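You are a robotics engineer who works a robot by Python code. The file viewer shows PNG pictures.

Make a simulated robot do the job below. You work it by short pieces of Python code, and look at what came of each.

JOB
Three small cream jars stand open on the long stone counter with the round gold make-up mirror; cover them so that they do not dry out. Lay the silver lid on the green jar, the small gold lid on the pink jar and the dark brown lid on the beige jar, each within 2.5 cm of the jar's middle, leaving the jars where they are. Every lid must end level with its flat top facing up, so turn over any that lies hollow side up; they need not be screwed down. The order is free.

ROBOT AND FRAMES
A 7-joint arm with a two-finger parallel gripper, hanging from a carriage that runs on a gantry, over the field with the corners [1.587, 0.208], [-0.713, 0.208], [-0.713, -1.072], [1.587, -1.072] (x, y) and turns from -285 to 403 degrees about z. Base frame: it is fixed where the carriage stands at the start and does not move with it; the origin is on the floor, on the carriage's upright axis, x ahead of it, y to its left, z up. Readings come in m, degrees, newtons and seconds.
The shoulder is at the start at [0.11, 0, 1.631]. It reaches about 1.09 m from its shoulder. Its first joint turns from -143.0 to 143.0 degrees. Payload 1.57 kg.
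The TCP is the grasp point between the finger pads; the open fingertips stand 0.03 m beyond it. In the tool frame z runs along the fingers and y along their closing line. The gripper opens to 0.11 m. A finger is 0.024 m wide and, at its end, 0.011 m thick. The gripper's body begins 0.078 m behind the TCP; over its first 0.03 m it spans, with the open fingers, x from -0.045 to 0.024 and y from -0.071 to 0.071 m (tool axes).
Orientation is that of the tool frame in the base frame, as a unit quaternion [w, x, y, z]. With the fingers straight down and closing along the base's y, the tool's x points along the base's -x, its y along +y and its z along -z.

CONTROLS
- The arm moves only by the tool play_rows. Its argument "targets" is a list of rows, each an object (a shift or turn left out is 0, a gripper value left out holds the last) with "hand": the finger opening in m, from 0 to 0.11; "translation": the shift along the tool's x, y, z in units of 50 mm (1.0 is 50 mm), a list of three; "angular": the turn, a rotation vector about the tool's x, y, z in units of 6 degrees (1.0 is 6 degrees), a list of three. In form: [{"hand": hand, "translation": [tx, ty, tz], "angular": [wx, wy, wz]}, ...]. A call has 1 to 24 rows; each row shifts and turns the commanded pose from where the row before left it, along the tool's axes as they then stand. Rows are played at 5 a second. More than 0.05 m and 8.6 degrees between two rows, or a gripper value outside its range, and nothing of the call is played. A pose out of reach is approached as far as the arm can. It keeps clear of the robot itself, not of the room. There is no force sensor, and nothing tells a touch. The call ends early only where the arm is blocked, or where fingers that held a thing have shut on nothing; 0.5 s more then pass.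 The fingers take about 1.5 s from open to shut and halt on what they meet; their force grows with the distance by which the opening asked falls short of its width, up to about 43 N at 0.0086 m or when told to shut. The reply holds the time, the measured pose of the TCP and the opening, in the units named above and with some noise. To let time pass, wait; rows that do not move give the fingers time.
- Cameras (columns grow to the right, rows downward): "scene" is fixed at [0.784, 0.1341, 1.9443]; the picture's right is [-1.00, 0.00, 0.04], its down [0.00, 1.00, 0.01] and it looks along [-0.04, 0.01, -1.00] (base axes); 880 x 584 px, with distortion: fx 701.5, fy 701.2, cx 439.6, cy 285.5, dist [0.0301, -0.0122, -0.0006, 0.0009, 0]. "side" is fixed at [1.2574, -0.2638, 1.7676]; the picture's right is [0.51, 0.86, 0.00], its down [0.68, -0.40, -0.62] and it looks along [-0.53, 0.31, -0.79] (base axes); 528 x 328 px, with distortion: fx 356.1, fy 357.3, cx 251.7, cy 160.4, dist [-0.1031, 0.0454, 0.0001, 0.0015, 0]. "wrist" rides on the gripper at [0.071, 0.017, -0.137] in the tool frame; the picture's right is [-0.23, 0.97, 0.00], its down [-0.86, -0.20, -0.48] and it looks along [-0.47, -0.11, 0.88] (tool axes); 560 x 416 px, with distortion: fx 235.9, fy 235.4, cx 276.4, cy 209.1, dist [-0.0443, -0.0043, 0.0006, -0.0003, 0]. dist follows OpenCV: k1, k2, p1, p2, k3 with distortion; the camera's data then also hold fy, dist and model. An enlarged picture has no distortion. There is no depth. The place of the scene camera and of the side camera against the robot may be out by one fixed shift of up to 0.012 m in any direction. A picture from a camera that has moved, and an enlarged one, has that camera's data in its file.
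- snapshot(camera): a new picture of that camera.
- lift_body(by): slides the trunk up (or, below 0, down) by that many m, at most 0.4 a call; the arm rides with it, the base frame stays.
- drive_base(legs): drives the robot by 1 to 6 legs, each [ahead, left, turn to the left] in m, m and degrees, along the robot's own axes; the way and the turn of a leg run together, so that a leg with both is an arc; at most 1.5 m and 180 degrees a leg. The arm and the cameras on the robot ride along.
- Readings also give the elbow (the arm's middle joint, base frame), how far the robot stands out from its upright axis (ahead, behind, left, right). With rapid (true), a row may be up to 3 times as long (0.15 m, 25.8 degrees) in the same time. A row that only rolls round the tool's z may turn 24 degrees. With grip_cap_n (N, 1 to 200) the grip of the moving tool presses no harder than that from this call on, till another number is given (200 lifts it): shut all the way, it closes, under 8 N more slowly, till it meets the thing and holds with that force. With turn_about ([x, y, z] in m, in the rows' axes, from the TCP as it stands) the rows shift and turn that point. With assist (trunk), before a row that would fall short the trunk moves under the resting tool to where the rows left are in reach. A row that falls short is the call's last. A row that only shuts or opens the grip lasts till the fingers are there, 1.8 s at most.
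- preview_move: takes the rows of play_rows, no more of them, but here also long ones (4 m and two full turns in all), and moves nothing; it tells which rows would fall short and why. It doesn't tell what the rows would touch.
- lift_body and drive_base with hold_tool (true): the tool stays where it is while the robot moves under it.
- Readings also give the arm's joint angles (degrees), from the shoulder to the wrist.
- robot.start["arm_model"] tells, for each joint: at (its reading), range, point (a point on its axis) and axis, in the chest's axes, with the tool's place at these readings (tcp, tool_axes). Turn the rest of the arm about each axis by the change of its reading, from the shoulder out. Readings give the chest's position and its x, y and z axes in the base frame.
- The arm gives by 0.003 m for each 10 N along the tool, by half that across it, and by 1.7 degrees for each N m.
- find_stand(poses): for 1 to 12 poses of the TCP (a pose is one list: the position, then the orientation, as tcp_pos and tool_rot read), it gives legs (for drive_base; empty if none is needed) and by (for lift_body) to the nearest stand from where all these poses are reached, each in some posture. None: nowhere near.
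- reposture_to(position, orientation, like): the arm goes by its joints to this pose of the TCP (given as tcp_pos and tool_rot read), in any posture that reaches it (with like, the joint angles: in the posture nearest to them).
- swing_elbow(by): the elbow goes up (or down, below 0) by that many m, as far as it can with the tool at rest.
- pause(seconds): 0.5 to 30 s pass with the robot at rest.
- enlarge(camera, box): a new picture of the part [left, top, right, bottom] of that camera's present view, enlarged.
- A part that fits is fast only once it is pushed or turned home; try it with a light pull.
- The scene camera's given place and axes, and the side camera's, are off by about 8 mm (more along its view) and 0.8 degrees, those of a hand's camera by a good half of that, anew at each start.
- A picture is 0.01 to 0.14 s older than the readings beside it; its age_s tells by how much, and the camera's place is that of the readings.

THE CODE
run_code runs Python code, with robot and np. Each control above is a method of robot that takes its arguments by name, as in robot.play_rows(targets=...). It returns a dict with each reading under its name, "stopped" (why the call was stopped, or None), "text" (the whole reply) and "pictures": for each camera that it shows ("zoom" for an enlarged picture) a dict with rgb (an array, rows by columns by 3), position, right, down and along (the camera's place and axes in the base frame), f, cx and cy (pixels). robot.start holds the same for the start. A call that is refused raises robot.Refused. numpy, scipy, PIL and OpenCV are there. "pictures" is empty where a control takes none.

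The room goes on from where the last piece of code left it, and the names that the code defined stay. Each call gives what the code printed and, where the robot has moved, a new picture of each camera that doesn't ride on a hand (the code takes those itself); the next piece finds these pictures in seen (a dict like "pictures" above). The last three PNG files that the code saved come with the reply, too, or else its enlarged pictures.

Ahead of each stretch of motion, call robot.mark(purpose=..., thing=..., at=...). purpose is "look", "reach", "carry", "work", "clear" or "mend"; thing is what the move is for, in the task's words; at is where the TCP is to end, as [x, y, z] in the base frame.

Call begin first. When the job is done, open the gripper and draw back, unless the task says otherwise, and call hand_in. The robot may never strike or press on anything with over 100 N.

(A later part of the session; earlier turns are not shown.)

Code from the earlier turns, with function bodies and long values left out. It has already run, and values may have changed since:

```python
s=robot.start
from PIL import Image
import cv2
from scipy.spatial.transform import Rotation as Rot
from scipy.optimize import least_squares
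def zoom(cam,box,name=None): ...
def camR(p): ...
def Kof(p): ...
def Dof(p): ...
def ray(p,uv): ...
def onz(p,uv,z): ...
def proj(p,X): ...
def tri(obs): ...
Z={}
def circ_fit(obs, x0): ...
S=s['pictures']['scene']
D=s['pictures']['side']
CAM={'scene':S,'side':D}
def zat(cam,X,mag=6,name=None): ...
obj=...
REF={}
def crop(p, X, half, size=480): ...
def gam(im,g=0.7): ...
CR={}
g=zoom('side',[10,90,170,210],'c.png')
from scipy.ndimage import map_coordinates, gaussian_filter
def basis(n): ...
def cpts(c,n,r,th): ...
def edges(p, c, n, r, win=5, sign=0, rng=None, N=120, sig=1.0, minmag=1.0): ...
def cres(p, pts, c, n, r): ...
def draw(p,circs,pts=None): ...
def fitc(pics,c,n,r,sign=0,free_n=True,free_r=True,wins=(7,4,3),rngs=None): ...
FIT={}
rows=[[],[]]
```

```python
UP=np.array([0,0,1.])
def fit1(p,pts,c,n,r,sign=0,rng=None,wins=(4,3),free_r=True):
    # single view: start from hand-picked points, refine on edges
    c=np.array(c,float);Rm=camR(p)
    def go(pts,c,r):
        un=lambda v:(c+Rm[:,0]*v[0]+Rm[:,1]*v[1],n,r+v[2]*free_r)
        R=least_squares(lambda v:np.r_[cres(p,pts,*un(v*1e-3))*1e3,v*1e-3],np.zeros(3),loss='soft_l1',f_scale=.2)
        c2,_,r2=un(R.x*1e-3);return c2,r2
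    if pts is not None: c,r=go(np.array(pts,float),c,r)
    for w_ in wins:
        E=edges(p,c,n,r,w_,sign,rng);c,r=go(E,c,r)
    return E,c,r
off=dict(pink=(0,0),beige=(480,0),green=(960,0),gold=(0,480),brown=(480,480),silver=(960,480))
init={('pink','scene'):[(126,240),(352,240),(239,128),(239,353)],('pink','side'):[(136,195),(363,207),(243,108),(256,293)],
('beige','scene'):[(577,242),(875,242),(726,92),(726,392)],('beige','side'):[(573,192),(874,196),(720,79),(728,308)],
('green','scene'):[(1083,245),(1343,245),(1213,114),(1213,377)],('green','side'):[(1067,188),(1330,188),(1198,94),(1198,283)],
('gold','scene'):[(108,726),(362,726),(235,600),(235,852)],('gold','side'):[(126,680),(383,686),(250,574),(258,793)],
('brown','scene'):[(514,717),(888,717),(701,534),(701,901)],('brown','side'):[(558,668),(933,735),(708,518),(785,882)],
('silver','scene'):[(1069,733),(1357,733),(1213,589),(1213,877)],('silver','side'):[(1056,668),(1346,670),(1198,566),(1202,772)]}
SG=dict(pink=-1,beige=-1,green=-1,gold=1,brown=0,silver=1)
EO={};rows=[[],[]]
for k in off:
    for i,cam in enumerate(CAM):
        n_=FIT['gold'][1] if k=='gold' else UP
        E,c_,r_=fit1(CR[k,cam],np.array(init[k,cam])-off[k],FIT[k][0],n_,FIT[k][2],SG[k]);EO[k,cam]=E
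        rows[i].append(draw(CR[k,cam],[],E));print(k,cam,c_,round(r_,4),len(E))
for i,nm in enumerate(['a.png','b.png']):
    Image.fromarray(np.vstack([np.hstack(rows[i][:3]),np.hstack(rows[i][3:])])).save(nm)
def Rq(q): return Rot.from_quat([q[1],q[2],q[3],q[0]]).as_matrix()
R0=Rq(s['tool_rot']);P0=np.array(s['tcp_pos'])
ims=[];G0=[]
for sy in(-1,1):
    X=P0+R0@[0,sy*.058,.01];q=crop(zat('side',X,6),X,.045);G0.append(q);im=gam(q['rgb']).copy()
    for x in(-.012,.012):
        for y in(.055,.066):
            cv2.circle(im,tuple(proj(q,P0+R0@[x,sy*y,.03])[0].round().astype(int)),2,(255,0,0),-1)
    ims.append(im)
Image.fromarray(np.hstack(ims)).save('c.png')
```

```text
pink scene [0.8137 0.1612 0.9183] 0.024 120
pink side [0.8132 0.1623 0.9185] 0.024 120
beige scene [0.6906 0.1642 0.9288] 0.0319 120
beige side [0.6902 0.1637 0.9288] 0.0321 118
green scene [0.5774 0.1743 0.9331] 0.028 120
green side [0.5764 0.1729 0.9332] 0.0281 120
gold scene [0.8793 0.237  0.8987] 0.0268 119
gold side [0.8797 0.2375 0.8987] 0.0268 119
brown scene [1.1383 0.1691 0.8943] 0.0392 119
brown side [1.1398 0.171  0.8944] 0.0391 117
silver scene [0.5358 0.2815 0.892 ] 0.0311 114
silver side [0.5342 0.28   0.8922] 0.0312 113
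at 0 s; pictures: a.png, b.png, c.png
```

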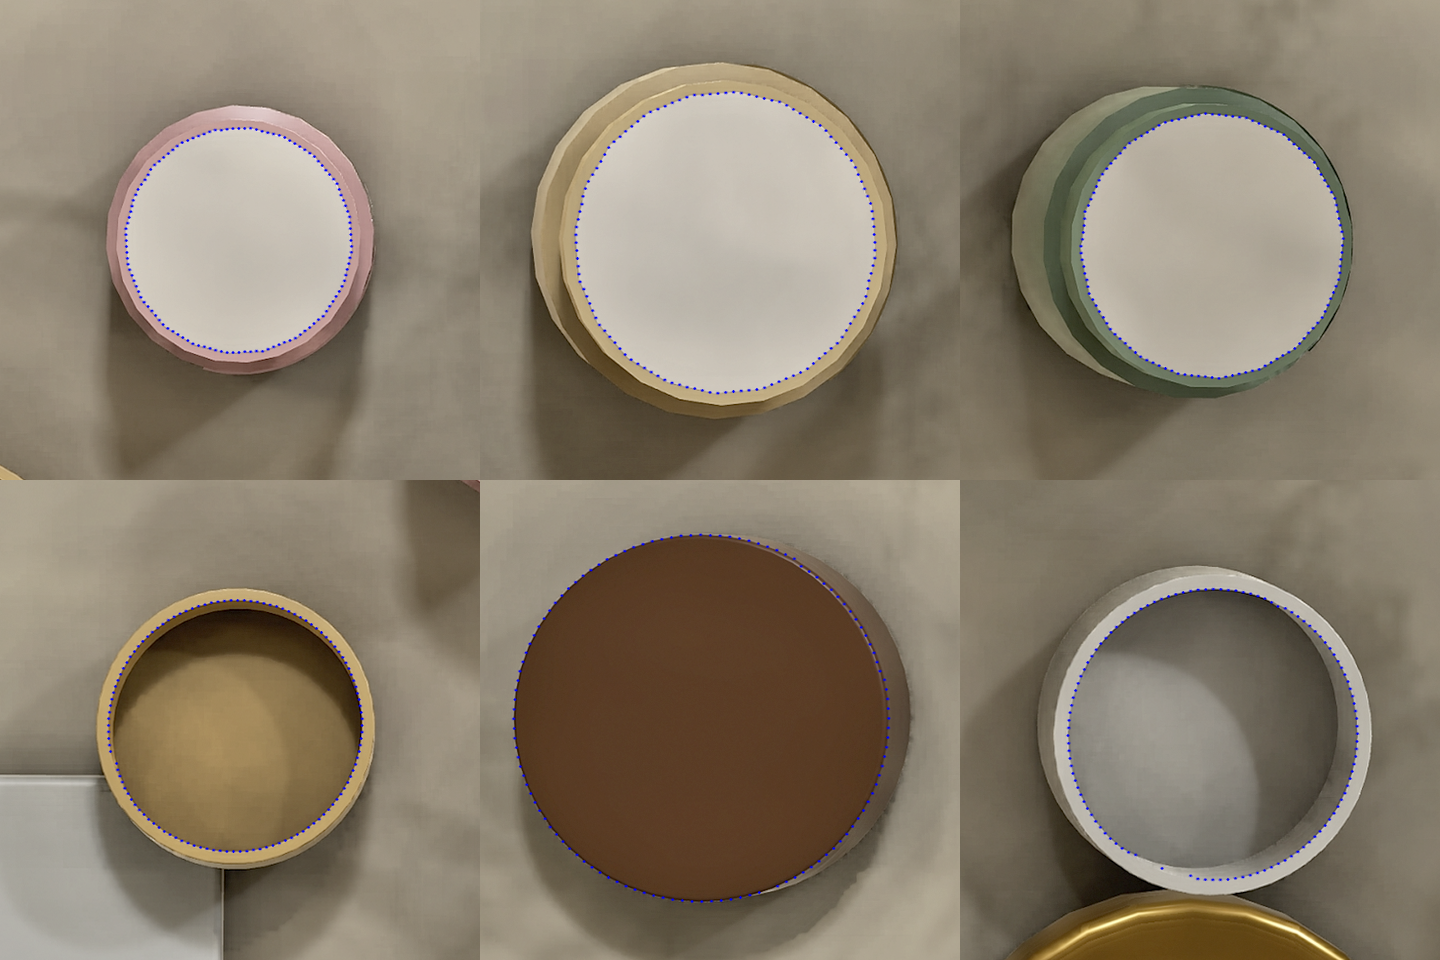

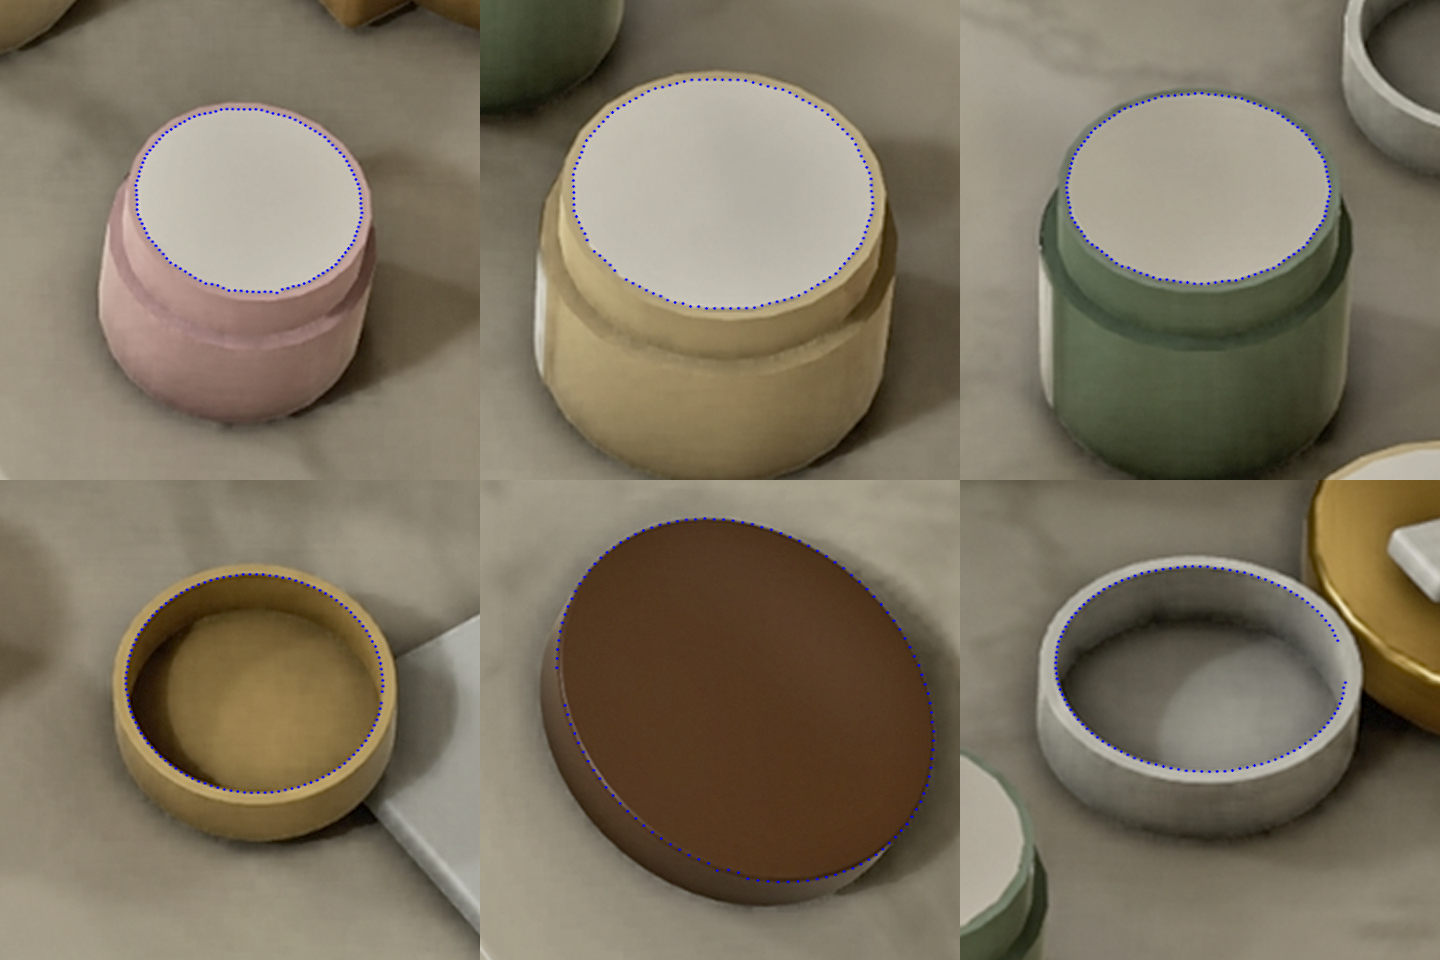

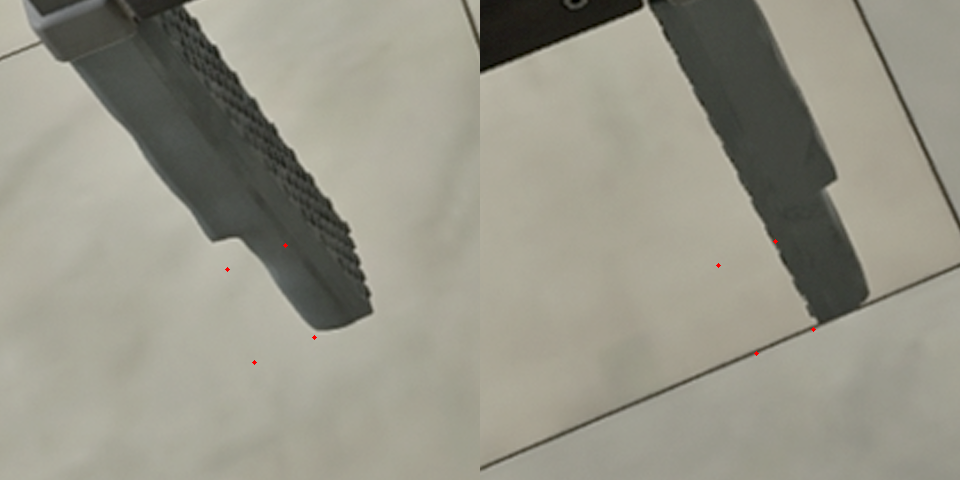

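```python
# heights from the side view
def depth_of(k,pts,r,n=UP,cam='side'):
    p=CR[k,cam];_,c_,_=fit1(p,EO[k,cam],FIT[k][0],n,FIT[k][2],SG[k])
    R=least_squares(lambda v:cres(p,np.array(pts,float)-off[k],c_-n*v[0]*1e-3,n,r)*1e3,[15.]);return R.x[0].round(1),R.fun.round(1)
print('silver h',depth_of('silver',[(1200,837),(1120,822),(1290,818)],.0344),'inner',depth_of('silver',[(1200,620)],.0311))
print('gold h',depth_of('gold',[(255,841),(180,823),(330,822)],.030,FIT['gold'][1]),'inner',depth_of('gold',[(255,610)],.0268,FIT['gold'][1]))
print('brown h',depth_of('brown',[(765,906),(540,695),(600,825)],.0392),depth_of('brown',[(910,715)],.0392,cam='scene'))
print('pink neck',depth_of('pink',[(250,335)],.026),'h',depth_of('pink',[(235,422)],.029))
print('beige neck',depth_of('beige',[(725,358)],.0352),'h',depth_of('beige',[(715,481)],.038))
print('green neck',depth_of('green',[(1198,336)],.0304),'h',depth_of('green',[(1195,483)],.0334))
AM=s['arm_model']
JA=np.array(AM['at']);JR=np.array(AM['range']);JP=np.array(AM['point']);JX=np.array(AM['axis'])
def fk(q):
    R=np.eye(3);t=np.zeros(3);pts=[];ax=[]
    for i in range(7):
        pts.append(R@JP[i]+t);ax.append(R@JX[i])
        Ri=cv2.Rodrigues(JX[i]*np.radians(q[i]-JA[i]))[0]
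        t=t+R@(JP[i]-Ri@JP[i]);R=R@Ri
    return R@np.array(AM['tcp'])+t,R@np.array(AM['tool_axes']).T,np.array(pts),np.array(ax)
def ik(P,R,q,it=25,k0=0.05):
    q=np.array(q,float);mid=JR.mean(1);half=(JR[:,1]-JR[:,0])/2;gn=np.linalg.norm(JX,axis=1)
    for i in range(it):
        p,r,pts,ax=fk(q);e=np.r_[P-p,.3*Rot.from_matrix(R@r.T).as_rotvec()]
        if i>3 and np.linalg.norm(e)<2e-4: break
        a_=ax/gn[:,None];J=np.vstack([np.cross(a_,p-pts).T,.3*a_.T])
        Ji=J.T@np.linalg.inv(J@J.T+1e-4*np.eye(6))
        d=Ji@e+(np.eye(7)-Ji@J)@(-k0*((q-mid)/half)**3)*(i<4)
        q=np.clip(q+np.degrees(np.clip(d,-.3,.3))/gn,JR[:,0],JR[:,1])
    return q,np.linalg.norm(e)
def Rz(a): return Rot.from_euler('z',a,degrees=True).as_matrix()
def Rt(A,lean):
    # A: azimuth of -x_tool; lean>0: wrist leans toward A (camera on top), lean<0: camera below
    return Rz(A)@Rot.from_euler('y',lean,degrees=True).as_matrix()@np.diag([-1.,1,-1])
print(Rt(0,0),Rt(-90,45))
def sim(way,stand,q0,verbose=False):
    bx,by,hd,cz=stand;q=np.array(q0,float);worst=0;me=0;out=[]
    for w0,w1 in zip(way[:-1],way[1:]):
        w0=np.array(w0,float);w1=np.array(w1,float)
        n=int(max(np.linalg.norm(w1[:3]-w0[:3])/.06,np.abs(w1[3:]-w0[3:]).max()/15,1))
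        for t in np.arange(1,n+1)/n:
            w_=w0+(w1-w0)*t
            q,e=ik(Rz(-hd)@(w_[:3]-[bx,by,cz]),Rz(-hd)@Rt(*w_[3:]),q)
            me=max(me,e);worst=max(worst,np.abs((q-JR.mean(1))/((JR[:,1]-JR[:,0])/2)).max())
        if verbose: print(w1,q.round(0),round(e,4),'elbow',(Rz(hd)@fk(q)[2][3]+[bx,by,cz]).round(2))
    return round(me,4),round(worst,2)
def plan(g2,g3,s1,s2,s3,b=80,g1=100):
    return [(1.1,.05,1.05,b,0),(1.14,.16,.91,b,-40),(.69,.15,.95,b,-40),(.88,.225,.91,g1,-45),(1.0,.14,.92,g2,45),(1.0,.14,.92,g2,-45),(.81,.15,.94,g3,45),(.535,.27,.91,s1,45),(.45,.16,.92,s2,-45),(.45,.16,.92,s2,45),(.577,.16,.95,s3,-45)]
import time;t0=time.time()
for st in [(bx,by,hd,cz) for bx in(.5,.65,.8) for by in(-.5,-.35) for hd in(75,) for cz in(1.545,1.42)]:
    print(st,sim(plan(0,-80,-100,0,70),st,JA),sim(plan(0,-60,-100,-20,45),st,JA),round(time.time()-t0,1))
```

```text
silver h (np.float64(16.8), array([-0.1,  0.2, -0.1])) inner (np.float64(15.9), array([0.]))
gold h (np.float64(15.8), array([ 0. ,  0.3, -0.3])) inner (np.float64(15.2), array([-0.]))
brown h (np.float64(15.5), array([ 0.3,  0.2, -0.4])) (np.float64(16.5), array([0.]))
pink neck (np.float64(13.5), array([0.])) h (np.float64(43.2), array([0.]))
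beige neck (np.float64(13.0), array([-0.])) h (np.float64(52.7), array([0.]))
green neck (np.float64(14.0), array([-0.])) h (np.float64(58.2), array([0.]))
[[-1.  0.  0.]
 [ 0.  1.  0.]
 [ 0.  0. -1.]] [[-0.      1.     -0.    ]
 [ 0.7071  0.      0.7071]
 [ 0.7071  0.     -0.7071]]
(0.5, -0.5, 75, 1.545) (np.float64(0.3376), np.float64(1.0)) (np.float64(0.3376), np.float64(1.0)) 0.5
(0.5, -0.5, 75, 1.42) (np.float64(1.1316), np.float64(1.0)) (np.float64(0.3777), np.float64(1.0)) 0.9
(0.5, -0.35, 75, 1.545) (np.float64(0.3269), np.float64(1.0)) (np.float64(0.3269), np.float64(1.0)) 1.2
(0.5, -0.35, 75, 1.42) (np.float64(0.9919), np.float64(1.0)) (np.float64(0.9815), np.float64(1.0)) 1.8
(0.65, -0.5, 75, 1.545) (np.float64(0.4144), np.float64(1.0)) (np.float64(0.3275), np.float64(1.0)) 2.1
(0.65, -0.5, 75, 1.42) (np.float64(0.4663), np.float64(1.0)) (np.float64(0.4222), np.float64(1.0)) 2.6
(0.65, -0.35, 75, 1.545) (np.float64(0.8971), np.float64(1.0)) (np.float64(0.8971), np.float64(1.0)) 3.0
(0.65, -0.35, 75, 1.42) (np.float64(0.9052), np.float64(1.0)) (np.float64(0.9052), np.float64(1.0)) 3.4
(0.8, -0.5, 75, 1.545) (np.float64(0.6092), np.float64(1.0)) (np.float64(0.5098), np.float64(1.0)) 3.8
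(0.8, -0.5, 75, 1.42) (np.float64(0.3526), np.float64(1.0)) (np.float64(0.429), np.float64(1.0)) 4.2
(0.8, -0.35, 75, 1.545) (np.float64(0.2035), np.float64(1.0)) (np.float64(0.2504), np.float64(1.0)) 4.5
(0.8, -0.35, 75, 1.42) (np.float64(1.2348), np.float64(1.0)) (np.float64(1.2348), np.float64(1.0)) 5.2
at 0 s; pictures: none, as the robot has not moved
```

```python
sim(plan(0,-80,-100,0,70),(0.8,-0.35,75,1.545),JA,True)
print()
sim(plan(0,-80,-100,0,70),(0.8,-0.45,75,1.42),JA,True)
def quat(R):
    q=Rot.from_matrix(R).as_quat();return [float(q[3]),float(q[0]),float(q[1]),float(q[2])]
ps=[[*map(float,w_[:3]),*quat(Rt(*w_[3:]))] for w_ in plan(0,-80,-100,0,70)]
print(robot.find_stand(poses=ps))
```

```text
[  1.14   0.16   0.91  80.   -40.  ] [-22.  18.  23. -14. -48.  16.  37.] 0.0 elbow [1.   0.11 1.27]
[  0.69   0.15   0.95  80.   -40.  ] [-124.   15.   33.  -17.  -12.    5.   79.] 0.0 elbow [ 0.51 -0.07  1.29]
[  0.88    0.225   0.91  100.    -45.   ] [-96.   6.  26. -12. -13.  16.  73.] 0.0 elbow [0.7  0.01 1.18]
[ 1.    0.14  0.92  0.   45.  ] [  -2.   21.   10.  -14. -123.   19.  172.] 0.0546 elbow [1.04 0.13 1.28]
[  1.     0.14   0.92   0.   -45.  ] [-64.  19.  19. -15. -63.  -9. 165.] 0.0001 elbow [0.69 0.13 1.27]
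[  0.81   0.15   0.94 -80.    45.  ] [ 56.  15. -30. -17.  12.  14. 124.] 0.0 elbow [1.01 0.03 1.26]
[   0.535    0.27     0.91  -100.      45.   ] [-15.  11. -18.   3.  84.  14.  96.] 0.0 elbow [0.7  0.01 1.17]
[  0.45   0.16   0.92   0.   -45.  ] [-56.  26.  -1.  -9. 147.  17. -10.] 0.1136 elbow [0.54 0.12 1.36]
[ 0.45  0.16  0.92  0.   45.  ] [ 13.   7. -27.  -3. 164.   7. -82.] 0.0338 elbow [0.75 0.   1.19]
[  0.577   0.16    0.95   70.    -45.   ] [  0.  13. -27.  -8.  66.  22. -46.] 0.0 elbow [0.72 0.05 1.23]

[  1.14   0.16   0.91  80.   -40.  ] [-23.  29.  27. -17. -65.   9.  34.] 0.0 elbow [1.02 0.04 1.3 ]
[  0.69   0.15   0.95  80.   -40.  ] [-79.  36.  36. -17.  11.  11. -25.] 0.197 elbow [0.7  0.03 1.38]
[  0.88    0.225   0.91  100.    -45.   ] [-55.  28.  31. -17. -53.  11.  27.] 0.0 elbow [0.82 0.07 1.29]
[ 1.    0.14  0.92  0.   45.  ] [  4.  28.  13.  -9.  32. -29.  32.] 0.0 elbow [1.1  0.03 1.28]
[  1.     0.14   0.92   0.   -45.  ] [-65.  27.  29. -13. -60. -15. 131.] 0.0 elbow [0.73 0.07 1.28]
[  0.81   0.15   0.94 -80.    45.  ] [-60.  37.  36. -17. -34.  12. 157.] 0.2777 elbow [0.82 0.05 1.39]
[   0.535    0.27     0.91  -100.      45.   ] [-75.  28.  22. -13.  67.   5. 137.] 0.0 elbow [0.59 0.03 1.28]
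[  0.45   0.16   0.92   0.   -45.  ] [-45.  22.  -2.  -2. 156.  26. -23.] 0.2244 elbow [0.62 0.04 1.17]
[ 0.45  0.16  0.92  0.   45.  ] [-33.  29.   1. -16.  83. -14.  33.] 0.0 elbow [0.72 0.11 1.29]
[  0.577   0.16    0.95   70.    -45.   ] [-28.  31. -33. -17. -60. -17. 149.] 0.0002 elbow [ 0.55 -0.08  1.33]
{'stopped': None, 'text': 'legs: [[0.525, 0.15, 0.0]]\nby: 0.0', 'legs': [[0.525, 0.15, 0.0]], 'by': 0.0, 'pictures': {}}
at 0 s; pictures: scene, side
```

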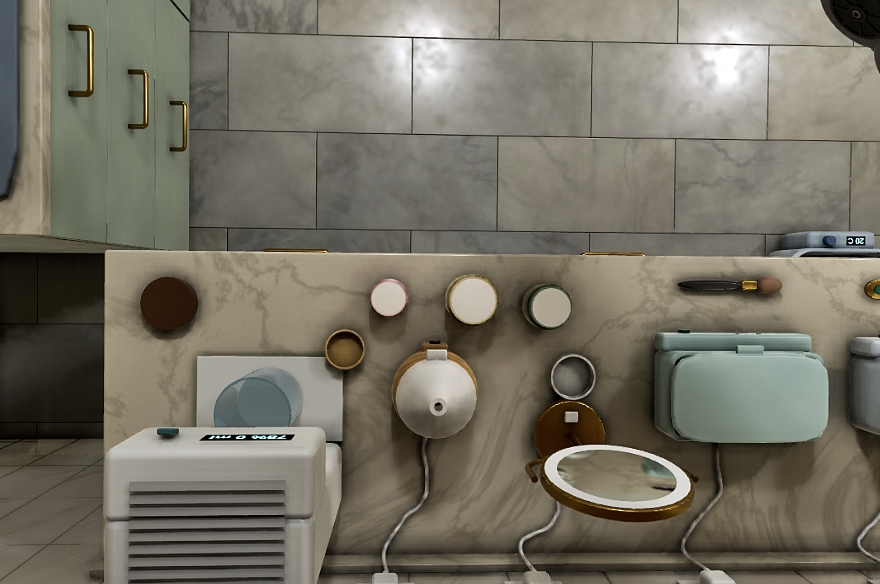

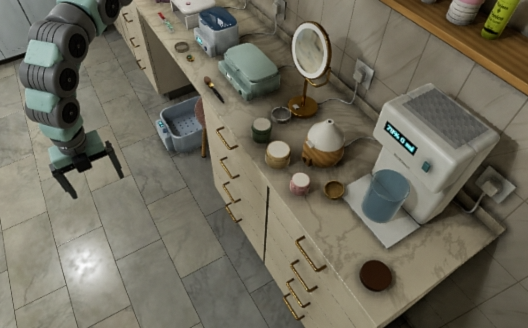

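```python
def rows_from(P,R,poses):
    out=[]
    for ps_ in poses:
        P1,R1=ps_[0],ps_[1]
        row=dict(translation=(R.T@(P1-P)/.05).tolist(),angular=(np.degrees(Rot.from_matrix(R.T@R1).as_rotvec())/6).tolist())
        if len(ps_)>2 and ps_[2] is not None: row['hand']=float(ps_[2])
        out.append(row);P,R=P1,R1
    return out
def vprev(way,stand):
    bx,by,hd,cz=stand
    poses=[(Rz(-hd)@(np.array(w_[:3])-[bx,by,cz])+[0,0,1.5453],Rz(-hd)@Rt(*w_[3:])) for w_ in way]
    return robot.preview_move(targets=rows_from(P0,R0,poses))
t0=time.time()
r=vprev(plan(0,-80,-100,0,70),(0.8,-0.45,100,1.45));print(r,time.time()-t0)
r=vprev(plan(0,-80,-100,0,70)[:2],(0.8,-0.45,100,1.45));print(r,time.time()-t0)
```

```text
{'stopped': None, 'text': 'would fall short: row 1, 6, 7, 8, 9, 10 (row 1: joint 3, 6 at its end (1 is at the shoulder); short by 0.1 m and 10.0 degrees; another posture of the arm reaches the last pose; with assist the robot looks for a place from which the rows are in reach)', 'would fall short': 'row 1, 6, 7, 8, 9, 10 (row 1: joint 3, 6 at its end (1 is at the shoulder); short by 0.1 m and 10.0 degrees; another posture of the arm reaches the last pose; with assist the robot looks for a place from which the rows are in reach)', 'pictures': {}} 1.9469635486602783
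{'stopped': None, 'text': 'would fall short: row 1 (row 1: joint 3, 6 at its end (1 is at the shoulder); short by 0.1 m and 10.0 degrees; another posture of the arm reaches the last pose; with assist the robot looks for a place from which the rows are in reach)', 'would fall short': 'row 1 (row 1: joint 3, 6 at its end (1 is at the shoulder); short by 0.1 m and 10.0 degrees; another posture of the arm reaches the last pose; with assist the robot looks for a place from which the rows are in reach)', 'pictures': {}} 2.4593939781188965
at 0 s; pictures: scene, side
```

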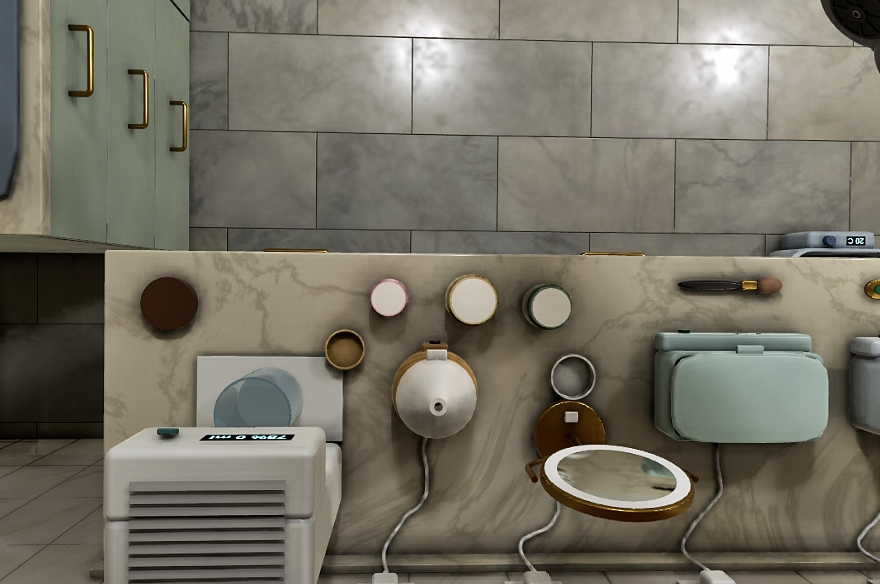

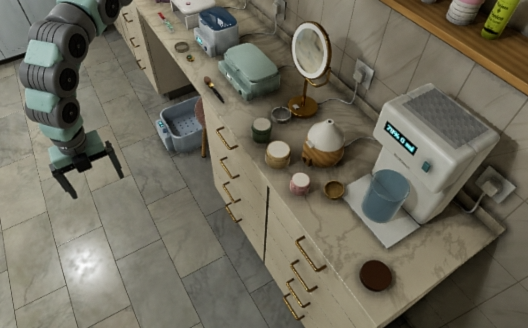

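```python
GN=np.linalg.norm(JX,axis=1);MID=JR.mean(1);HALF=(JR[:,1]-JR[:,0])/2
def ik(P,R,q,it=12,k0=0.06):
    q=np.array(q,float)
    for i in range(it):
        p,r,pts,ax=fk(q);e=np.r_[P-p,.3*cv2.Rodrigues(R@r.T)[0].ravel()]
        if i>1 and np.linalg.norm(e)<5e-4: break
        a_=ax/GN[:,None];J=np.vstack([np.cross(a_,p-pts).T,.3*a_.T]);free=np.ones(7)
        for _ in range(3):
            Jf=J*free;Ji=Jf.T@np.linalg.inv(Jf@Jf.T+2e-4*np.eye(6))
            d=Ji@e+free*((np.eye(7)-Ji@Jf)@(-k0*((q-MID)/HALF)**3))*(i<2)
            d*=min(1,.35/max(np.abs(d).max(),1e-9))
            hit=((q>=JR[:,1]-1e-6)&(d>0))|((q<=JR[:,0]+1e-6)&(d<0))
            if not hit.any(): break
            free[hit]=0
        q=np.clip(q+np.degrees(d)/GN,JR[:,0],JR[:,1])
    return q,np.linalg.norm(e)
def sim(way,stand,q0,verbose=False):
    bx,by,hd,cz=stand;q=np.array(q0,float);worst=0;me=0;trav=0;sing=99;st=99
    for iw,(w0,w1) in enumerate(zip(way[:-1],way[1:])):
        w0=np.array(w0,float);w1=np.array(w1,float)
        n=int(max(np.linalg.norm(w1[:3]-w0[:3])/.07,np.abs(w1[3:]-w0[3:]).max()/15,1))
        for t in np.arange(1,n+1)/n:
            w_=w0+(w1-w0)*t
            q1,e=ik(Rz(-hd)@(w_[:3]-[bx,by,cz]),Rz(-hd)@Rt(*w_[3:]),q);trav+=np.linalg.norm((q1-q)*GN);q=q1
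            me=max(me,e);worst=max(worst,np.abs((q-MID)/HALF).max());sing=min(sing,abs(q[5])*3);st=min(st,abs(q[3]-7)*4)
            if e>.02 and not verbose: return 1,1,9999,0,0
        if verbose: print(w1,q.round(0),round(e,4),'elbow',(Rz(hd)@fk(q)[2][3]+[bx,by,cz]).round(2))
    return round(float(me),4),round(float(worst),2),round(float(trav)),round(float(sing)),round(float(st))
def W(x,y,z,A,l): # waypoint by grasp point
    return (*(np.array([x,y,z])-Rt(A,l)[:,2]*.018),A,l)
def brown_w(A1,A2,l): return [W(1.14,.17,.892,A1,l),W(.69,.164,.94,A2,l)]
def gold_w(A1,A2,A3,sg=-1): return [W(.88,.237,.897,A1,sg*55),W(.98,.15,.905,A2,-sg*45),W(.98,.15,.905,A2,sg*50),W(.814,.162,.93,A3,-sg*40)]
def silver_w(A1,A2,A3,sg=-1): return [W(.535,.281,.892,A1,sg*45),W(.46,.145,.91,A2,-sg*45),W(.46,.145,.91,A2,sg*50),W(.577,.174,.94,A3,-sg*40)]
def stand_of(sx,sy,cz,hd): return (sx-.11*np.cos(np.radians(hd)),sy-.11*np.sin(np.radians(hd)),hd,cz)
def startw(stand,q):
    bx,by,hd,cz=stand;p,r,_,_=fk(q);r=Rz(hd)@r
    return (*(Rz(hd)@p+[bx,by,cz]),hd+np.degrees(np.arctan2(-(Rz(-hd)@r)[1,0],-(Rz(-hd)@r)[0,0])),0)
QD,e=ik(np.array([.62,0,-.62]),Rt(0,0),[0,10,0,18,0,-33,0],50);print(QD,e)
t0=time.time()
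def search(way,q0,xs,ys,zs,hd=90,top=4):
    res=[]
    for sx in xs:
        for sy in ys:
            for cz in zs:
                st=stand_of(sx,sy,cz,hd);r=sim([startw(st,q0)]+way,st,q0)
                if r[0]<.003: res.append((r[2]+1000*max(0,r[1]-.8),(round(sx,2),round(sy,2),cz),r))
    res.sort();print(len(res),[(tuple(map(float,r[1])),r[2]) for r in res[:top]],round(time.time()-t0))
for nm,q0 in(('up',JA),('down',QD)):
    for A in[(90,180,225),(90,0,-45)]:
        print('gold',nm,A);search(gold_w(*A),q0,np.arange(.5,1.31,.1),np.arange(-.6,-.09,.1),[1.35,1.45,1.545,1.63])
```

```text
[  7.1872  10.5385  -9.488   21.2874 -18.1044 -39.      -5.4417] 0.00034688149491237616
gold up (90, 180, 225)
1 [((1.1, -0.4, 1.35), (0.0005, 1.0, 728, 0, 43))] 2
gold up (90, 0, -45)
0 [] 4
gold down (90, 180, 225)
32 [((1.1, -0.4, 1.35), (0.0004, 1.0, 491, 80, 1)), ((1.0, -0.4, 1.35), (0.0005, 1.0, 497, 80, 3)), ((1.1, -0.4, 1.45), (0.0005, 1.0, 506, 63, 1)), ((1.0, -0.4, 1.45), (0.0005, 1.0, 518, 63, 1))] 7
gold down (90, 0, -45)
34 [((1.0, -0.3, 1.545), (0.0005, 0.97, 502, 45, 19)), ((1.0, -0.4, 1.45), (0.0005, 1.0, 483, 63, 11)), ((0.9, -0.4, 1.45), (0.0005, 1.0, 496, 65, 7)), ((1.1, -0.3, 1.545), (0.0004, 0.97, 526, 49, 2))] 9
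at 0 s; pictures: none, as the robot has not moved
```

```python
def segd(a,b,c,d):
    t=np.linspace(0,1,12)[:,None];X=a+(b-a)*t;u=np.clip((X-c)@(d-c)/((d-c)@(d-c)),0,1)
    return np.linalg.norm(X-(c+np.outer(u,d-c)),axis=1).min()
def sim2(way,stand,q0,verbose=False,k0=.12):
    bx,by,hd,cz=stand;B=np.array([bx,by,cz]);Rb=Rz(hd)
    q,e=ik(Rb.T@(np.array(way[0][:3])-B),Rb.T@Rt(*way[0][3:]),q0,40)
    if e>.002: return None
    for _ in range(5): q,e=ik(Rb.T@(np.array(way[0][:3])-B),Rb.T@Rt(*way[0][3:]),q,10,k0)
    cost=0;trav=0;worst=0;Q=[q]
    if verbose: print(np.array(way[0]),q.round(0))
    for iw,(w0,w1) in enumerate(zip(way[:-1],way[1:])):
        w0=np.array(w0,float);w1=np.array(w1,float)
        n=int(max(np.linalg.norm(w1[:3]-w0[:3])/.08,np.abs(w1[3:]-w0[3:]).max()/18,1))
        for t in np.arange(1,n+1)/n:
            w_=w0+(w1-w0)*t
            q1,e=ik(Rb.T@(w_[:3]-B),Rb.T@Rt(*w_[3:]),q,12,k0);trav+=np.linalg.norm((q1-q)*GN);q=q1
            if e>.003 and not verbose: return None
            m=np.abs((q-MID)/HALF).max();worst=max(worst,m);cost+=300*max(0,m-.85)+2*max(0,25-abs(q[5])*3)
        Q.append(q);pts=fk(q)[2]@Rb.T+B
        vis=[min(segd(pts[i],pts[i+1],np.array(CAM[c_]['position']),w1[:3]) for i in range(5)) for c_ in CAM]
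        cost+=400*max(0,.11-vis[0])+300*max(0,.11-vis[1])
        if verbose: print(w1,q.round(0),round(e,4),'elbow',pts[3].round(2),'vis',np.round(vis,2))
    return trav+cost,trav,worst,Q
rng=np.random.default_rng(0)
def sample():
    d=dict(sx=rng.uniform(.45,1.05),sy=rng.uniform(-.5,-.1),cz=rng.uniform(1.35,1.64))
    def flip(L1,prev):
        sg=rng.choice([-1,1]);dr=rng.choice([-1,1]);base=-90*sg
        if prev is not None: base+=360*round((prev-base)/360+rng.uniform(-.3,.3))
        return [base+L1,base+dr*90,base+dr*rng.choice([120,135,150,180]),sg]
    d['g']=flip(5,None);d['s']=flip(-15,d['g'][2])
    d['b']=[d['g'][0]+rng.choice([-60,-30,0,30]),d['g'][0]+rng.choice([-40,0,40]),d['g'][3]*40]
    return d
def way_of(d): return brown_w(*d['b'])+gold_w(*d['g'])+silver_w(*d['s'])
def ev(d,verbose=False):
    way=way_of(d);st=stand_of(d['sx'],d['sy'],d['cz'],70)
    az=np.degrees(np.arctan2(0-d['sy'],1.14-d['sx']));q0=[70-az,14,0,18,0,-20,np.clip((az-way[0][3]+180)%360-180,-170,170)]
    return sim2(way,st,q0,verbose)
t0=time.time();RES=[];n=0
while time.time()-t0<100:
    d=sample();r=ev(d);n+=1
    if r: RES.append((r[0],r[1],r[2],d))
RES.sort(key=lambda x:x[0]);print(n,len(RES))
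def sd(d): return {k:np.round(v,2).tolist() for k,v in d.items()}
for r in RES[:12]: print(np.round(r[:3],2),sd(r[3]))
if RES: ev(RES[0][3],True)
```

```text
6666 16
[2403.34 1447.17    1.  ] {'sx': 0.74, 'sy': -0.17, 'cz': 1.56, 'g': [-85, 0, 30, 1], 's': [75, 180, 240, -1], 'b': [-145, -125, 40]}
[2474.26 1514.22    1.  ] {'sx': 0.74, 'sy': -0.19, 'cz': 1.54, 'g': [95, 180, 210, -1], 's': [255, 180, 150, 1], 'b': [125, 95, -40]}
[2485.6  1426.74    1.  ] {'sx': 0.68, 'sy': -0.19, 'cz': 1.53, 'g': [95, 0, -30, -1], 's': [75, 180, 225, -1], 'b': [65, 95, -40]}
[2518.57 1683.7     1.  ] {'sx': 0.7, 'sy': -0.13, 'cz': 1.57, 'g': [95, 180, 210, -1], 's': [255, 180, 120, 1], 'b': [35, 95, -40]}
[2519.94 1488.52    1.  ] {'sx': 0.73, 'sy': -0.19, 'cz': 1.54, 'g': [-85, 0, 30, 1], 's': [75, 180, 225, -1], 'b': [-145, -45, 40]}
[2591.56 1606.29    1.  ] {'sx': 0.74, 'sy': -0.14, 'cz': 1.59, 'g': [-85, 0, 30, 1], 's': [75, 180, 225, -1], 'b': [-55, -45, 40]}
[2596.36 1617.63    1.  ] {'sx': 0.72, 'sy': -0.12, 'cz': 1.57, 'g': [95, 0, -60, -1], 's': [75, 0, -45, -1], 'b': [95, 95, -40]}
[2626.39 1611.05    1.  ] {'sx': 0.7, 'sy': -0.16, 'cz': 1.56, 'g': [95, 180, 240, -1], 's': [75, 180, 225, -1], 'b': [65, 135, -40]}
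[2648.18 1566.58    1.  ] {'sx': 0.75, 'sy': -0.26, 'cz': 1.47, 'g': [95, 0, -45, -1], 's': [75, 180, 210, -1], 'b': [95, 55, -40]}
[2653.89 1754.3     1.  ] {'sx': 0.79, 'sy': -0.11, 'cz': 1.57, 'g': [95, 180, 270, -1], 's': [75, 180, 225, -1], 'b': [125, 95, -40]}
[2656.18 1519.96    1.  ] {'sx': 0.73, 'sy': -0.11, 'cz': 1.55, 'g': [-85, 0, 45, 1], 's': [75, 180, 240, -1], 'b': [-85, -85, 40]}
[2822.91 1516.09    1.  ] {'sx': 0.73, 'sy': -0.21, 'cz': 1.52, 'g': [95, 0, -45, -1], 's': [75, 0, -30, -1], 'b': [125, 135, -40]}
[   1.1305    0.1634    0.9058 -145.       40.    ] [ 54.   2. -21.  22. -27. -19. 158.]
[   0.6834    0.1545    0.9538 -125.       40.    ] [ 18. -15. -35.  26. -17.  -6. 124.] 0.0004 elbow [ 0.52 -0.09  1.32] vis [0.16 0.19]
[  0.8813   0.2223   0.9073 -85.      55.    ] [ 24.  -2.   1.  25.  47. -20. 120.] 0.0001 elbow [ 0.79 -0.17  1.09] vis [0.18 0.12]
[  0.9673   0.15     0.9177   0.     -45.    ] [-53.  -4.  22.  25.   7. -38. 124.] 0.0 elbow [ 0.9  -0.05  1.16] vis [0.12 0.16]
[ 0.9938  0.15    0.9166  0.     50.    ] [  9.  14.  16.   6.  49. -38.  32.] 0.0003 elbow [1.03 0.02 1.21] vis [0.15 0.03]
[  0.804    0.1562   0.9438  30.     -40.    ] [-81.  -8.  28.  29.  25. -39. 140.] 0.0 elbow [0.88 0.03 1.22] vis [0.11 0.07]
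[  0.5317   0.2687   0.9047  75.     -45.    ] [-113.   -3.   24.   21.    5.  -30.  108.] 0.0 elbow [0.69 0.05 1.17] vis [0.16 0.09]
[  0.4473   0.145    0.9227 180.      45.    ] [-106.   14.   16.    7.   -1.  -39.  -35.] 0.0001 elbow [0.43 0.01 1.21] vis [0.17 0.22]
[  0.4738   0.145    0.9216 180.     -50.    ] [-66.  -1.  22.  21.  90. -18. -67.] 0.0004 elbow [0.84 0.03 1.16] vis [0.13 0.02]
[  0.5712   0.164    0.9538 240.      40.    ] [-121.   -7.   34.   26.   41.  -36.  -35.] 0.0 elbow [0.68 0.09 1.26] vis [0.08 0.12]
at 0 s; pictures: none, as the robot has not moved
```

```python
BW=[W(1.14,.17,.96,90,-45),W(1.14,.17,.892,90,-45)]
BP=[W(.69,.164,.98,90,-45),W(.69,.164,.93,90,-45)]
GW=[W(.88,.22,.98,90,-11),W(.88,.237,.893,90,-11),W(.9,.2,.97,90,-25),W(.93,.14,.905,90,-90),W(.93,.14,.905,90,0),W(.814,.162,.95,90,-90),W(.814,.162,.917,90,-90),W(.814,.11,.96,90,-80)]
SW=[W(.535,.265,.98,90,-10),W(.535,.281,.888,90,-10),W(.5,.24,.97,90,-25),W(.46,.14,.909,90,-100),W(.46,.14,.909,90,0),W(.577,.174,.97,90,-90),W(.577,.174,.93,90,-90),W(.577,.08,1.0,90,-80)]
def search2(way,xs,ys,zs,top=5):
    res=[]
    for bx in xs:
        for by in ys:
            for cz in zs:
                st=(bx,by,0,cz);r=sim2([startw(st,JA)]+way,st,JA)
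                if r: res.append((r[0],r[1],r[2],st))
    res.sort(key=lambda x:x[0]);print(len(res))
    for r in res[:top]: print('  ',np.round(r[:3],2),np.round(r[3],2))
    return res
t0=time.time();ys=np.arange(-.4,.11,.1);zs=[1.3,1.38,1.46,1.545]
print('brown pick');r1=search2(BW,np.arange(.3,.71,.1),ys,zs)
print('brown place+gold');r2=search2(BP+GW,np.arange(.05,.56,.05),ys,zs)
print('gold');r3=search2(GW,np.arange(.05,.56,.05),ys,zs)
print('silver');r4=search2(SW,np.arange(-.3,.21,.05),ys,zs)
print(time.time()-t0)
for r_,w_ in((r2,BP+GW),(r3,GW),(r4,SW)):
    if r_: print(r_[0][3]);sim2([startw(r_[0][3],JA)]+w_,r_[0][3],JA,True)
```

```text
brown pick
15
   [252.11 159.72   0.96] [0.4  0.1  0.   1.38]
   [318.19 167.47   0.99] [ 0.4  -0.    0.    1.38]
   [318.48 193.26   0.99] [0.5  0.1  0.   1.54]
   [344.87 175.5    1.  ] [0.5  0.1  0.   1.46]
   [370.38 171.49   1.  ] [0.5  0.1  0.   1.38]
brown place+gold
0
gold
0
silver
0
8.386195421218872
at 0 s; pictures: none, as the robot has not moved
```

```python
for st in[(0.2,0,0,1.3),(0.3,0,0,1.42)]:
    sim2([startw(st,JA)]+GW,st,JA,True);print(vprev(GW,st)['text'])
def search3(way,xs,ys,zs,q0,top=5,hd=0):
    res=[]
    for bx in xs:
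        for by in ys:
            for cz in zs:
                st=(bx,by,hd,cz);r=sim2(way,st,q0)
                if r: res.append((r[0],r[1],r[2],st))
    res.sort(key=lambda x:x[0]);print(len(res))
    for r in res[:top]: print('  ',np.round(r[:3],2),np.round(r[3],2))
    if res: sim2(way,res[0][3],q0,True)
    return res
zs=[1.15,1.22,1.3,1.38,1.46,1.52];ys=np.arange(-.4,.21,.1)
QDN=[0,10,0,20,0,-30,-90];QUP=[0,28,10,-5,0,-25,-90]
for q0 in(QUP,QDN):
    print('gold');search3(GW,np.arange(.05,.76,.05),ys,zs,q0)
    print('silver');search3(SW,np.arange(-.35,.41,.05),ys,zs,q0)
```

```text
[ 0.834  -0.3575  0.8245  0.      0.    ] [ -1.  29.  24.  -2.   2. -26. -47.]
[  0.88     0.2166   0.9977  90.     -11.    ] [-71.  37.  36.   1.  -9. -33. -91.] 0.0097 elbow [0.66 0.17 1.27] vis [0.02 0.11]
[  0.88     0.2336   0.9107  90.     -11.    ] [-66.  35.  34.  -4.  -3. -27. -90.] 0.0 elbow [0.68 0.17 1.26] vis [0.02 0.11]
[  0.9      0.1924   0.9863  90.     -25.    ] [ -60.   37.   36.   -2.    4.  -32. -100.] 0.0081 elbow [0.69 0.1  1.27] vis [0.08 0.08]
[  0.93    0.122   0.905  90.    -90.   ] [   2.   22.    8.   -2.   86.  -36. -123.] 0.0108 elbow [ 0.72 -0.12  1.04] vis [0.23 0.21]
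[ 0.93   0.14   0.923 90.     0.   ] [-16.  35.   1.  -9.  -1. -23. -75.] 0.0 elbow [0.76 0.09 1.31] vis [0.01 0.12]
[  0.814   0.144   0.95   90.    -90.   ] [ -12.   28.   21.  -16.   62.  -35. -162.] 0.0004 elbow [ 0.74 -0.12  1.17] vis [0.23 0.21]
[  0.814   0.144   0.917  90.    -90.   ] [ -12.   26.   20.  -15.   66.  -35. -162.] 0.0002 elbow [ 0.74 -0.11  1.14] vis [0.23 0.21]
[  0.814    0.0923   0.9631  90.     -80.    ] [  -9.   31.   24.  -16.   50.  -32. -156.] 0.0 elbow [ 0.72 -0.16  1.22] vis [0.23 0.2 ]
would fall short: row 1, 2, 3, 4, 5 (row 1: joint 3, 6 at its end (1 is at the shoulder); short by 0.417 m and 63.0 degrees; another posture of the arm reaches the last pose; with assist the robot looks for a place from which the rows are in reach)
[ 0.934  -0.3575  0.9445  0.      0.    ] [ -1.  29.  24.  -2.   2. -26. -47.]
[  0.88     0.2166   0.9977  90.     -11.    ] [-43.  37.  20. -17.  -4. -13. -82.] 0.0158 elbow [0.83 0.12 1.43] vis [0.04 0.1 ]
[  0.88     0.2336   0.9107  90.     -11.    ] [-48.  33.  23. -16.   9. -11. -94.] 0.0 elbow [0.83 0.15 1.37] vis [0.03 0.11]
[  0.9      0.1924   0.9863  90.     -25.    ] [ -40.   37.   28.  -17.   12.  -13. -113.] 0.0 elbow [0.83 0.03 1.41] vis [0.09 0.09]
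[  0.93    0.122   0.905  90.    -90.   ] [   3.   16.    8.   -0.   88.  -36. -134.] 0.001 elbow [ 0.76 -0.12  1.07] vis [0.23 0.21]
[ 0.93   0.14   0.923 90.     0.   ] [-59.  33.  32. -10.  -9. -18. -90.] 0.0 elbow [0.8  0.14 1.35] vis [0.   0.12]
[  0.814   0.144   0.95   90.    -90.   ] [ -28.   20.   27.  -14.   71.  -39. -172.] 0.0172 elbow [ 0.81 -0.06  1.18] vis [0.17 0.16]
[  0.814   0.144   0.917  90.    -90.   ] [ -24.   18.   23.  -13.   77.  -39. -172.] 0.0125 elbow [ 0.8  -0.06  1.15] vis [0.18 0.17]
[  0.814    0.0923   0.9631  90.     -80.    ] [ -34.   21.   36.  -14.   60.  -38. -172.] 0.0013 elbow [ 0.78 -0.08  1.23] vis [0.16 0.18]
would fall short: row 4 (row 4: the arm can't take that pose from this posture; short by 0.009 m and 5.0 degrees; another posture of the arm reaches the last pose; with assist the robot looks for a place from which the rows are in reach)
gold
12
   [716.41 390.21   1.  ] [ 0.2  -0.    0.    1.22]
   [731.89 419.5    0.99] [ 0.15 -0.    0.    1.15]
   [761.39 401.68   0.98] [0.2  0.1  0.   1.22]
   [777.88 453.26   1.  ] [ 0.2  -0.1   0.    1.22]
   [795.11 534.06   1.  ] [ 0.25 -0.2   0.    1.3 ]
[  0.88     0.2166   0.9977  90.     -11.    ] [ 25.  36. -28.   4.  27. -36. -50.]
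[  0.88     0.2336   0.9107  90.     -11.    ] [ 24.  33. -30.   3.  17. -33. -51.] 0.0 elbow [0.7  0.04 1.16] vis [0.03 0.11]
[  0.9      0.1924   0.9863  90.     -25.    ] [ 33.  34. -28.   4.  34. -34. -57.] 0.0 elbow [ 0.71 -0.04  1.18] vis [0.09 0.09]
[  0.93    0.122   0.905  90.    -90.   ] [  25.   21.   -7.    4.   81.  -34. -101.] 0.0003 elbow [ 0.7  -0.15  0.95] vis [0.23 0.21]
[ 0.93   0.14   0.923 90.     0.   ] [ 20.  33. -24.   3.   7. -36. -61.] 0.0 elbow [0.73 0.03 1.17] vis [0.02 0.12]
[  0.814   0.144   0.95   90.    -90.   ] [ 71.  17. -34.   2.  53. -31. -98.] 0.0003 elbow [ 0.59 -0.17  0.98] vis [0.23 0.21]
[  0.814   0.144   0.917  90.    -90.   ] [  68.   16.  -32.    1.   52.  -31. -102.] 0.0001 elbow [ 0.6  -0.16  0.96] vis [0.23 0.21]
[  0.814    0.0923   0.9631  90.     -80.    ] [ 75.  21. -36.   2.  54. -31. -93.] 0.0 elbow [ 0.59 -0.2   1.03] vis [0.23 0.2 ]
silver
9
   [754.01 410.14   1.  ] [-0.2  -0.    0.    1.15]
   [932.33 587.58   1.  ] [-0.15 -0.1   0.    1.3 ]
   [1004.82  665.41    1.  ] [-0.1  -0.    0.    1.38]
   [1225.6   962.17    1.  ] [-0.   -0.2   0.    1.46]
   [1270.41  943.26    1.  ] [-0.   -0.3   0.    1.38]
[  0.535    0.2619   0.9977  90.     -10.    ] [ -8.  37.  -8.   3.  17. -39. -58.]
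[  0.535    0.2779   0.9057  90.     -10.    ] [ -3.  35. -13.   2.  15. -35. -57.] 0.0 elbow [0.34 0.11 1.13] vis [0.05 0.15]
[  0.5      0.2324   0.9863  90.     -25.    ] [ 24.  37. -23.   4.  39. -35. -52.] 0.0004 elbow [ 0.32 -0.01  1.15] vis [0.1  0.15]
[   0.46      0.1223    0.9059   90.     -100.    ] [ 55.  18. -25.   5.  72. -33. -94.] 0.0 elbow [ 0.23 -0.16  0.87] vis [0.23 0.23]
[ 0.46   0.14   0.927 90.     0.   ] [ 36.  37. -33.   5.  22. -39. -51.] 0.0019 elbow [ 0.28 -0.01  1.13] vis [0.07 0.17]
[  0.577   0.156   0.97   90.    -90.   ] [ 17.  25.  -4.   4.  89. -33. -87.] 0.0001 elbow [ 0.35 -0.12  0.96] vis [0.23 0.22]
[  0.577   0.156   0.93   90.    -90.   ] [ 13.  25.  -1.   3.  89. -33. -93.] 0.0004 elbow [ 0.35 -0.12  0.94] vis [0.23 0.22]
[  0.577    0.0623   1.0031  90.     -80.    ] [ 19.  29.  -0.   3.  83. -37. -84.] 0.0001 elbow [ 0.34 -0.18  1.02] vis [0.23 0.21]
gold
65
   [731.89 419.5    0.99] [ 0.15 -0.    0.    1.15]
   [752.9  391.93   1.  ] [ 0.2  -0.    0.    1.22]
   [767.92 452.68   1.  ] [ 0.2  -0.1   0.    1.22]
   [799.18 403.91   0.98] [0.2  0.1  0.   1.22]
   [815.84 539.78   1.  ] [ 0.25 -0.2   0.    1.3 ]
[  0.88     0.2166   0.9977  90.     -11.    ] [  6.  37. -14.   4.  23. -39. -57.]
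[  0.88     0.2336   0.9107  90.     -11.    ] [ 10.  34. -19.   3.  19. -36. -56.] 0.0 elbow [0.68 0.06 1.13] vis [0.03 0.11]
[  0.9      0.1924   0.9863  90.     -25.    ] [ 14.  36. -14.   4.  35. -37. -61.] 0.0 elbow [ 0.69 -0.01  1.15] vis [0.09 0.09]
[  0.93    0.122   0.905  90.    -90.   ] [   5.   25.    7.    0.   89.  -36. -103.] 0.0005 elbow [ 0.7  -0.12  0.96] vis [0.23 0.21]
[ 0.93   0.14   0.923 90.     0.   ] [ -3.  34.  -8.   3.   4. -39. -71.] 0.0001 elbow [0.71 0.06 1.14] vis [0.01 0.12]
[  0.814   0.144   0.95   90.    -90.   ] [ 59.  22. -30.   4.  69. -31. -89.] 0.0003 elbow [ 0.59 -0.17  0.94] vis [0.23 0.21]
[  0.814   0.144   0.917  90.    -90.   ] [ 57.  21. -29.   3.  67. -31. -92.] 0.0 elbow [ 0.59 -0.16  0.93] vis [0.23 0.21]
[  0.814    0.0923   0.9631  90.     -80.    ] [ 62.  25. -30.   4.  68. -32. -83.] 0.0 elbow [ 0.59 -0.2   0.99] vis [0.23 0.2 ]
silver
53
   [754.01 410.14   1.  ] [-0.2  -0.    0.    1.15]
   [950.66 591.44   1.  ] [-0.15 -0.1   0.    1.3 ]
   [998.87 828.51   0.99] [ 0.25 -0.2   0.    1.52]
   [1017.57  789.29    1.  ] [ 0.2  -0.2   0.    1.52]
   [1027.3   906.22    0.95] [ 0.3  -0.2   0.    1.52]
[  0.535    0.2619   0.9977  90.     -10.    ] [ -8.  37.  -8.   3.  17. -39. -58.]
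[  0.535    0.2779   0.9057  90.     -10.    ] [ -3.  35. -13.   2.  15. -35. -57.] 0.0 elbow [0.34 0.11 1.13] vis [0.05 0.15]
[  0.5      0.2324   0.9863  90.     -25.    ] [ 24.  37. -23.   4.  39. -35. -52.] 0.0004 elbow [ 0.32 -0.01  1.15] vis [0.1  0.15]
[   0.46      0.1223    0.9059   90.     -100.    ] [ 55.  18. -25.   5.  72. -33. -94.] 0.0 elbow [ 0.23 -0.16  0.87] vis [0.23 0.23]
[ 0.46   0.14   0.927 90.     0.   ] [ 36.  37. -33.   5.  22. -39. -51.] 0.0019 elbow [ 0.28 -0.01  1.13] vis [0.07 0.17]
[  0.577   0.156   0.97   90.    -90.   ] [ 17.  25.  -4.   4.  89. -33. -87.] 0.0001 elbow [ 0.35 -0.12  0.96] vis [0.23 0.22]
[  0.577   0.156   0.93   90.    -90.   ] [ 13.  25.  -1.   3.  89. -33. -93.] 0.0004 elbow [ 0.35 -0.12  0.94] vis [0.23 0.22]
[  0.577    0.0623   1.0031  90.     -80.    ] [ 19.  29.  -0.   3.  83. -37. -84.] 0.0001 elbow [ 0.34 -0.18  1.02] vis [0.23 0.21]
at 0 s; pictures: scene, side
```

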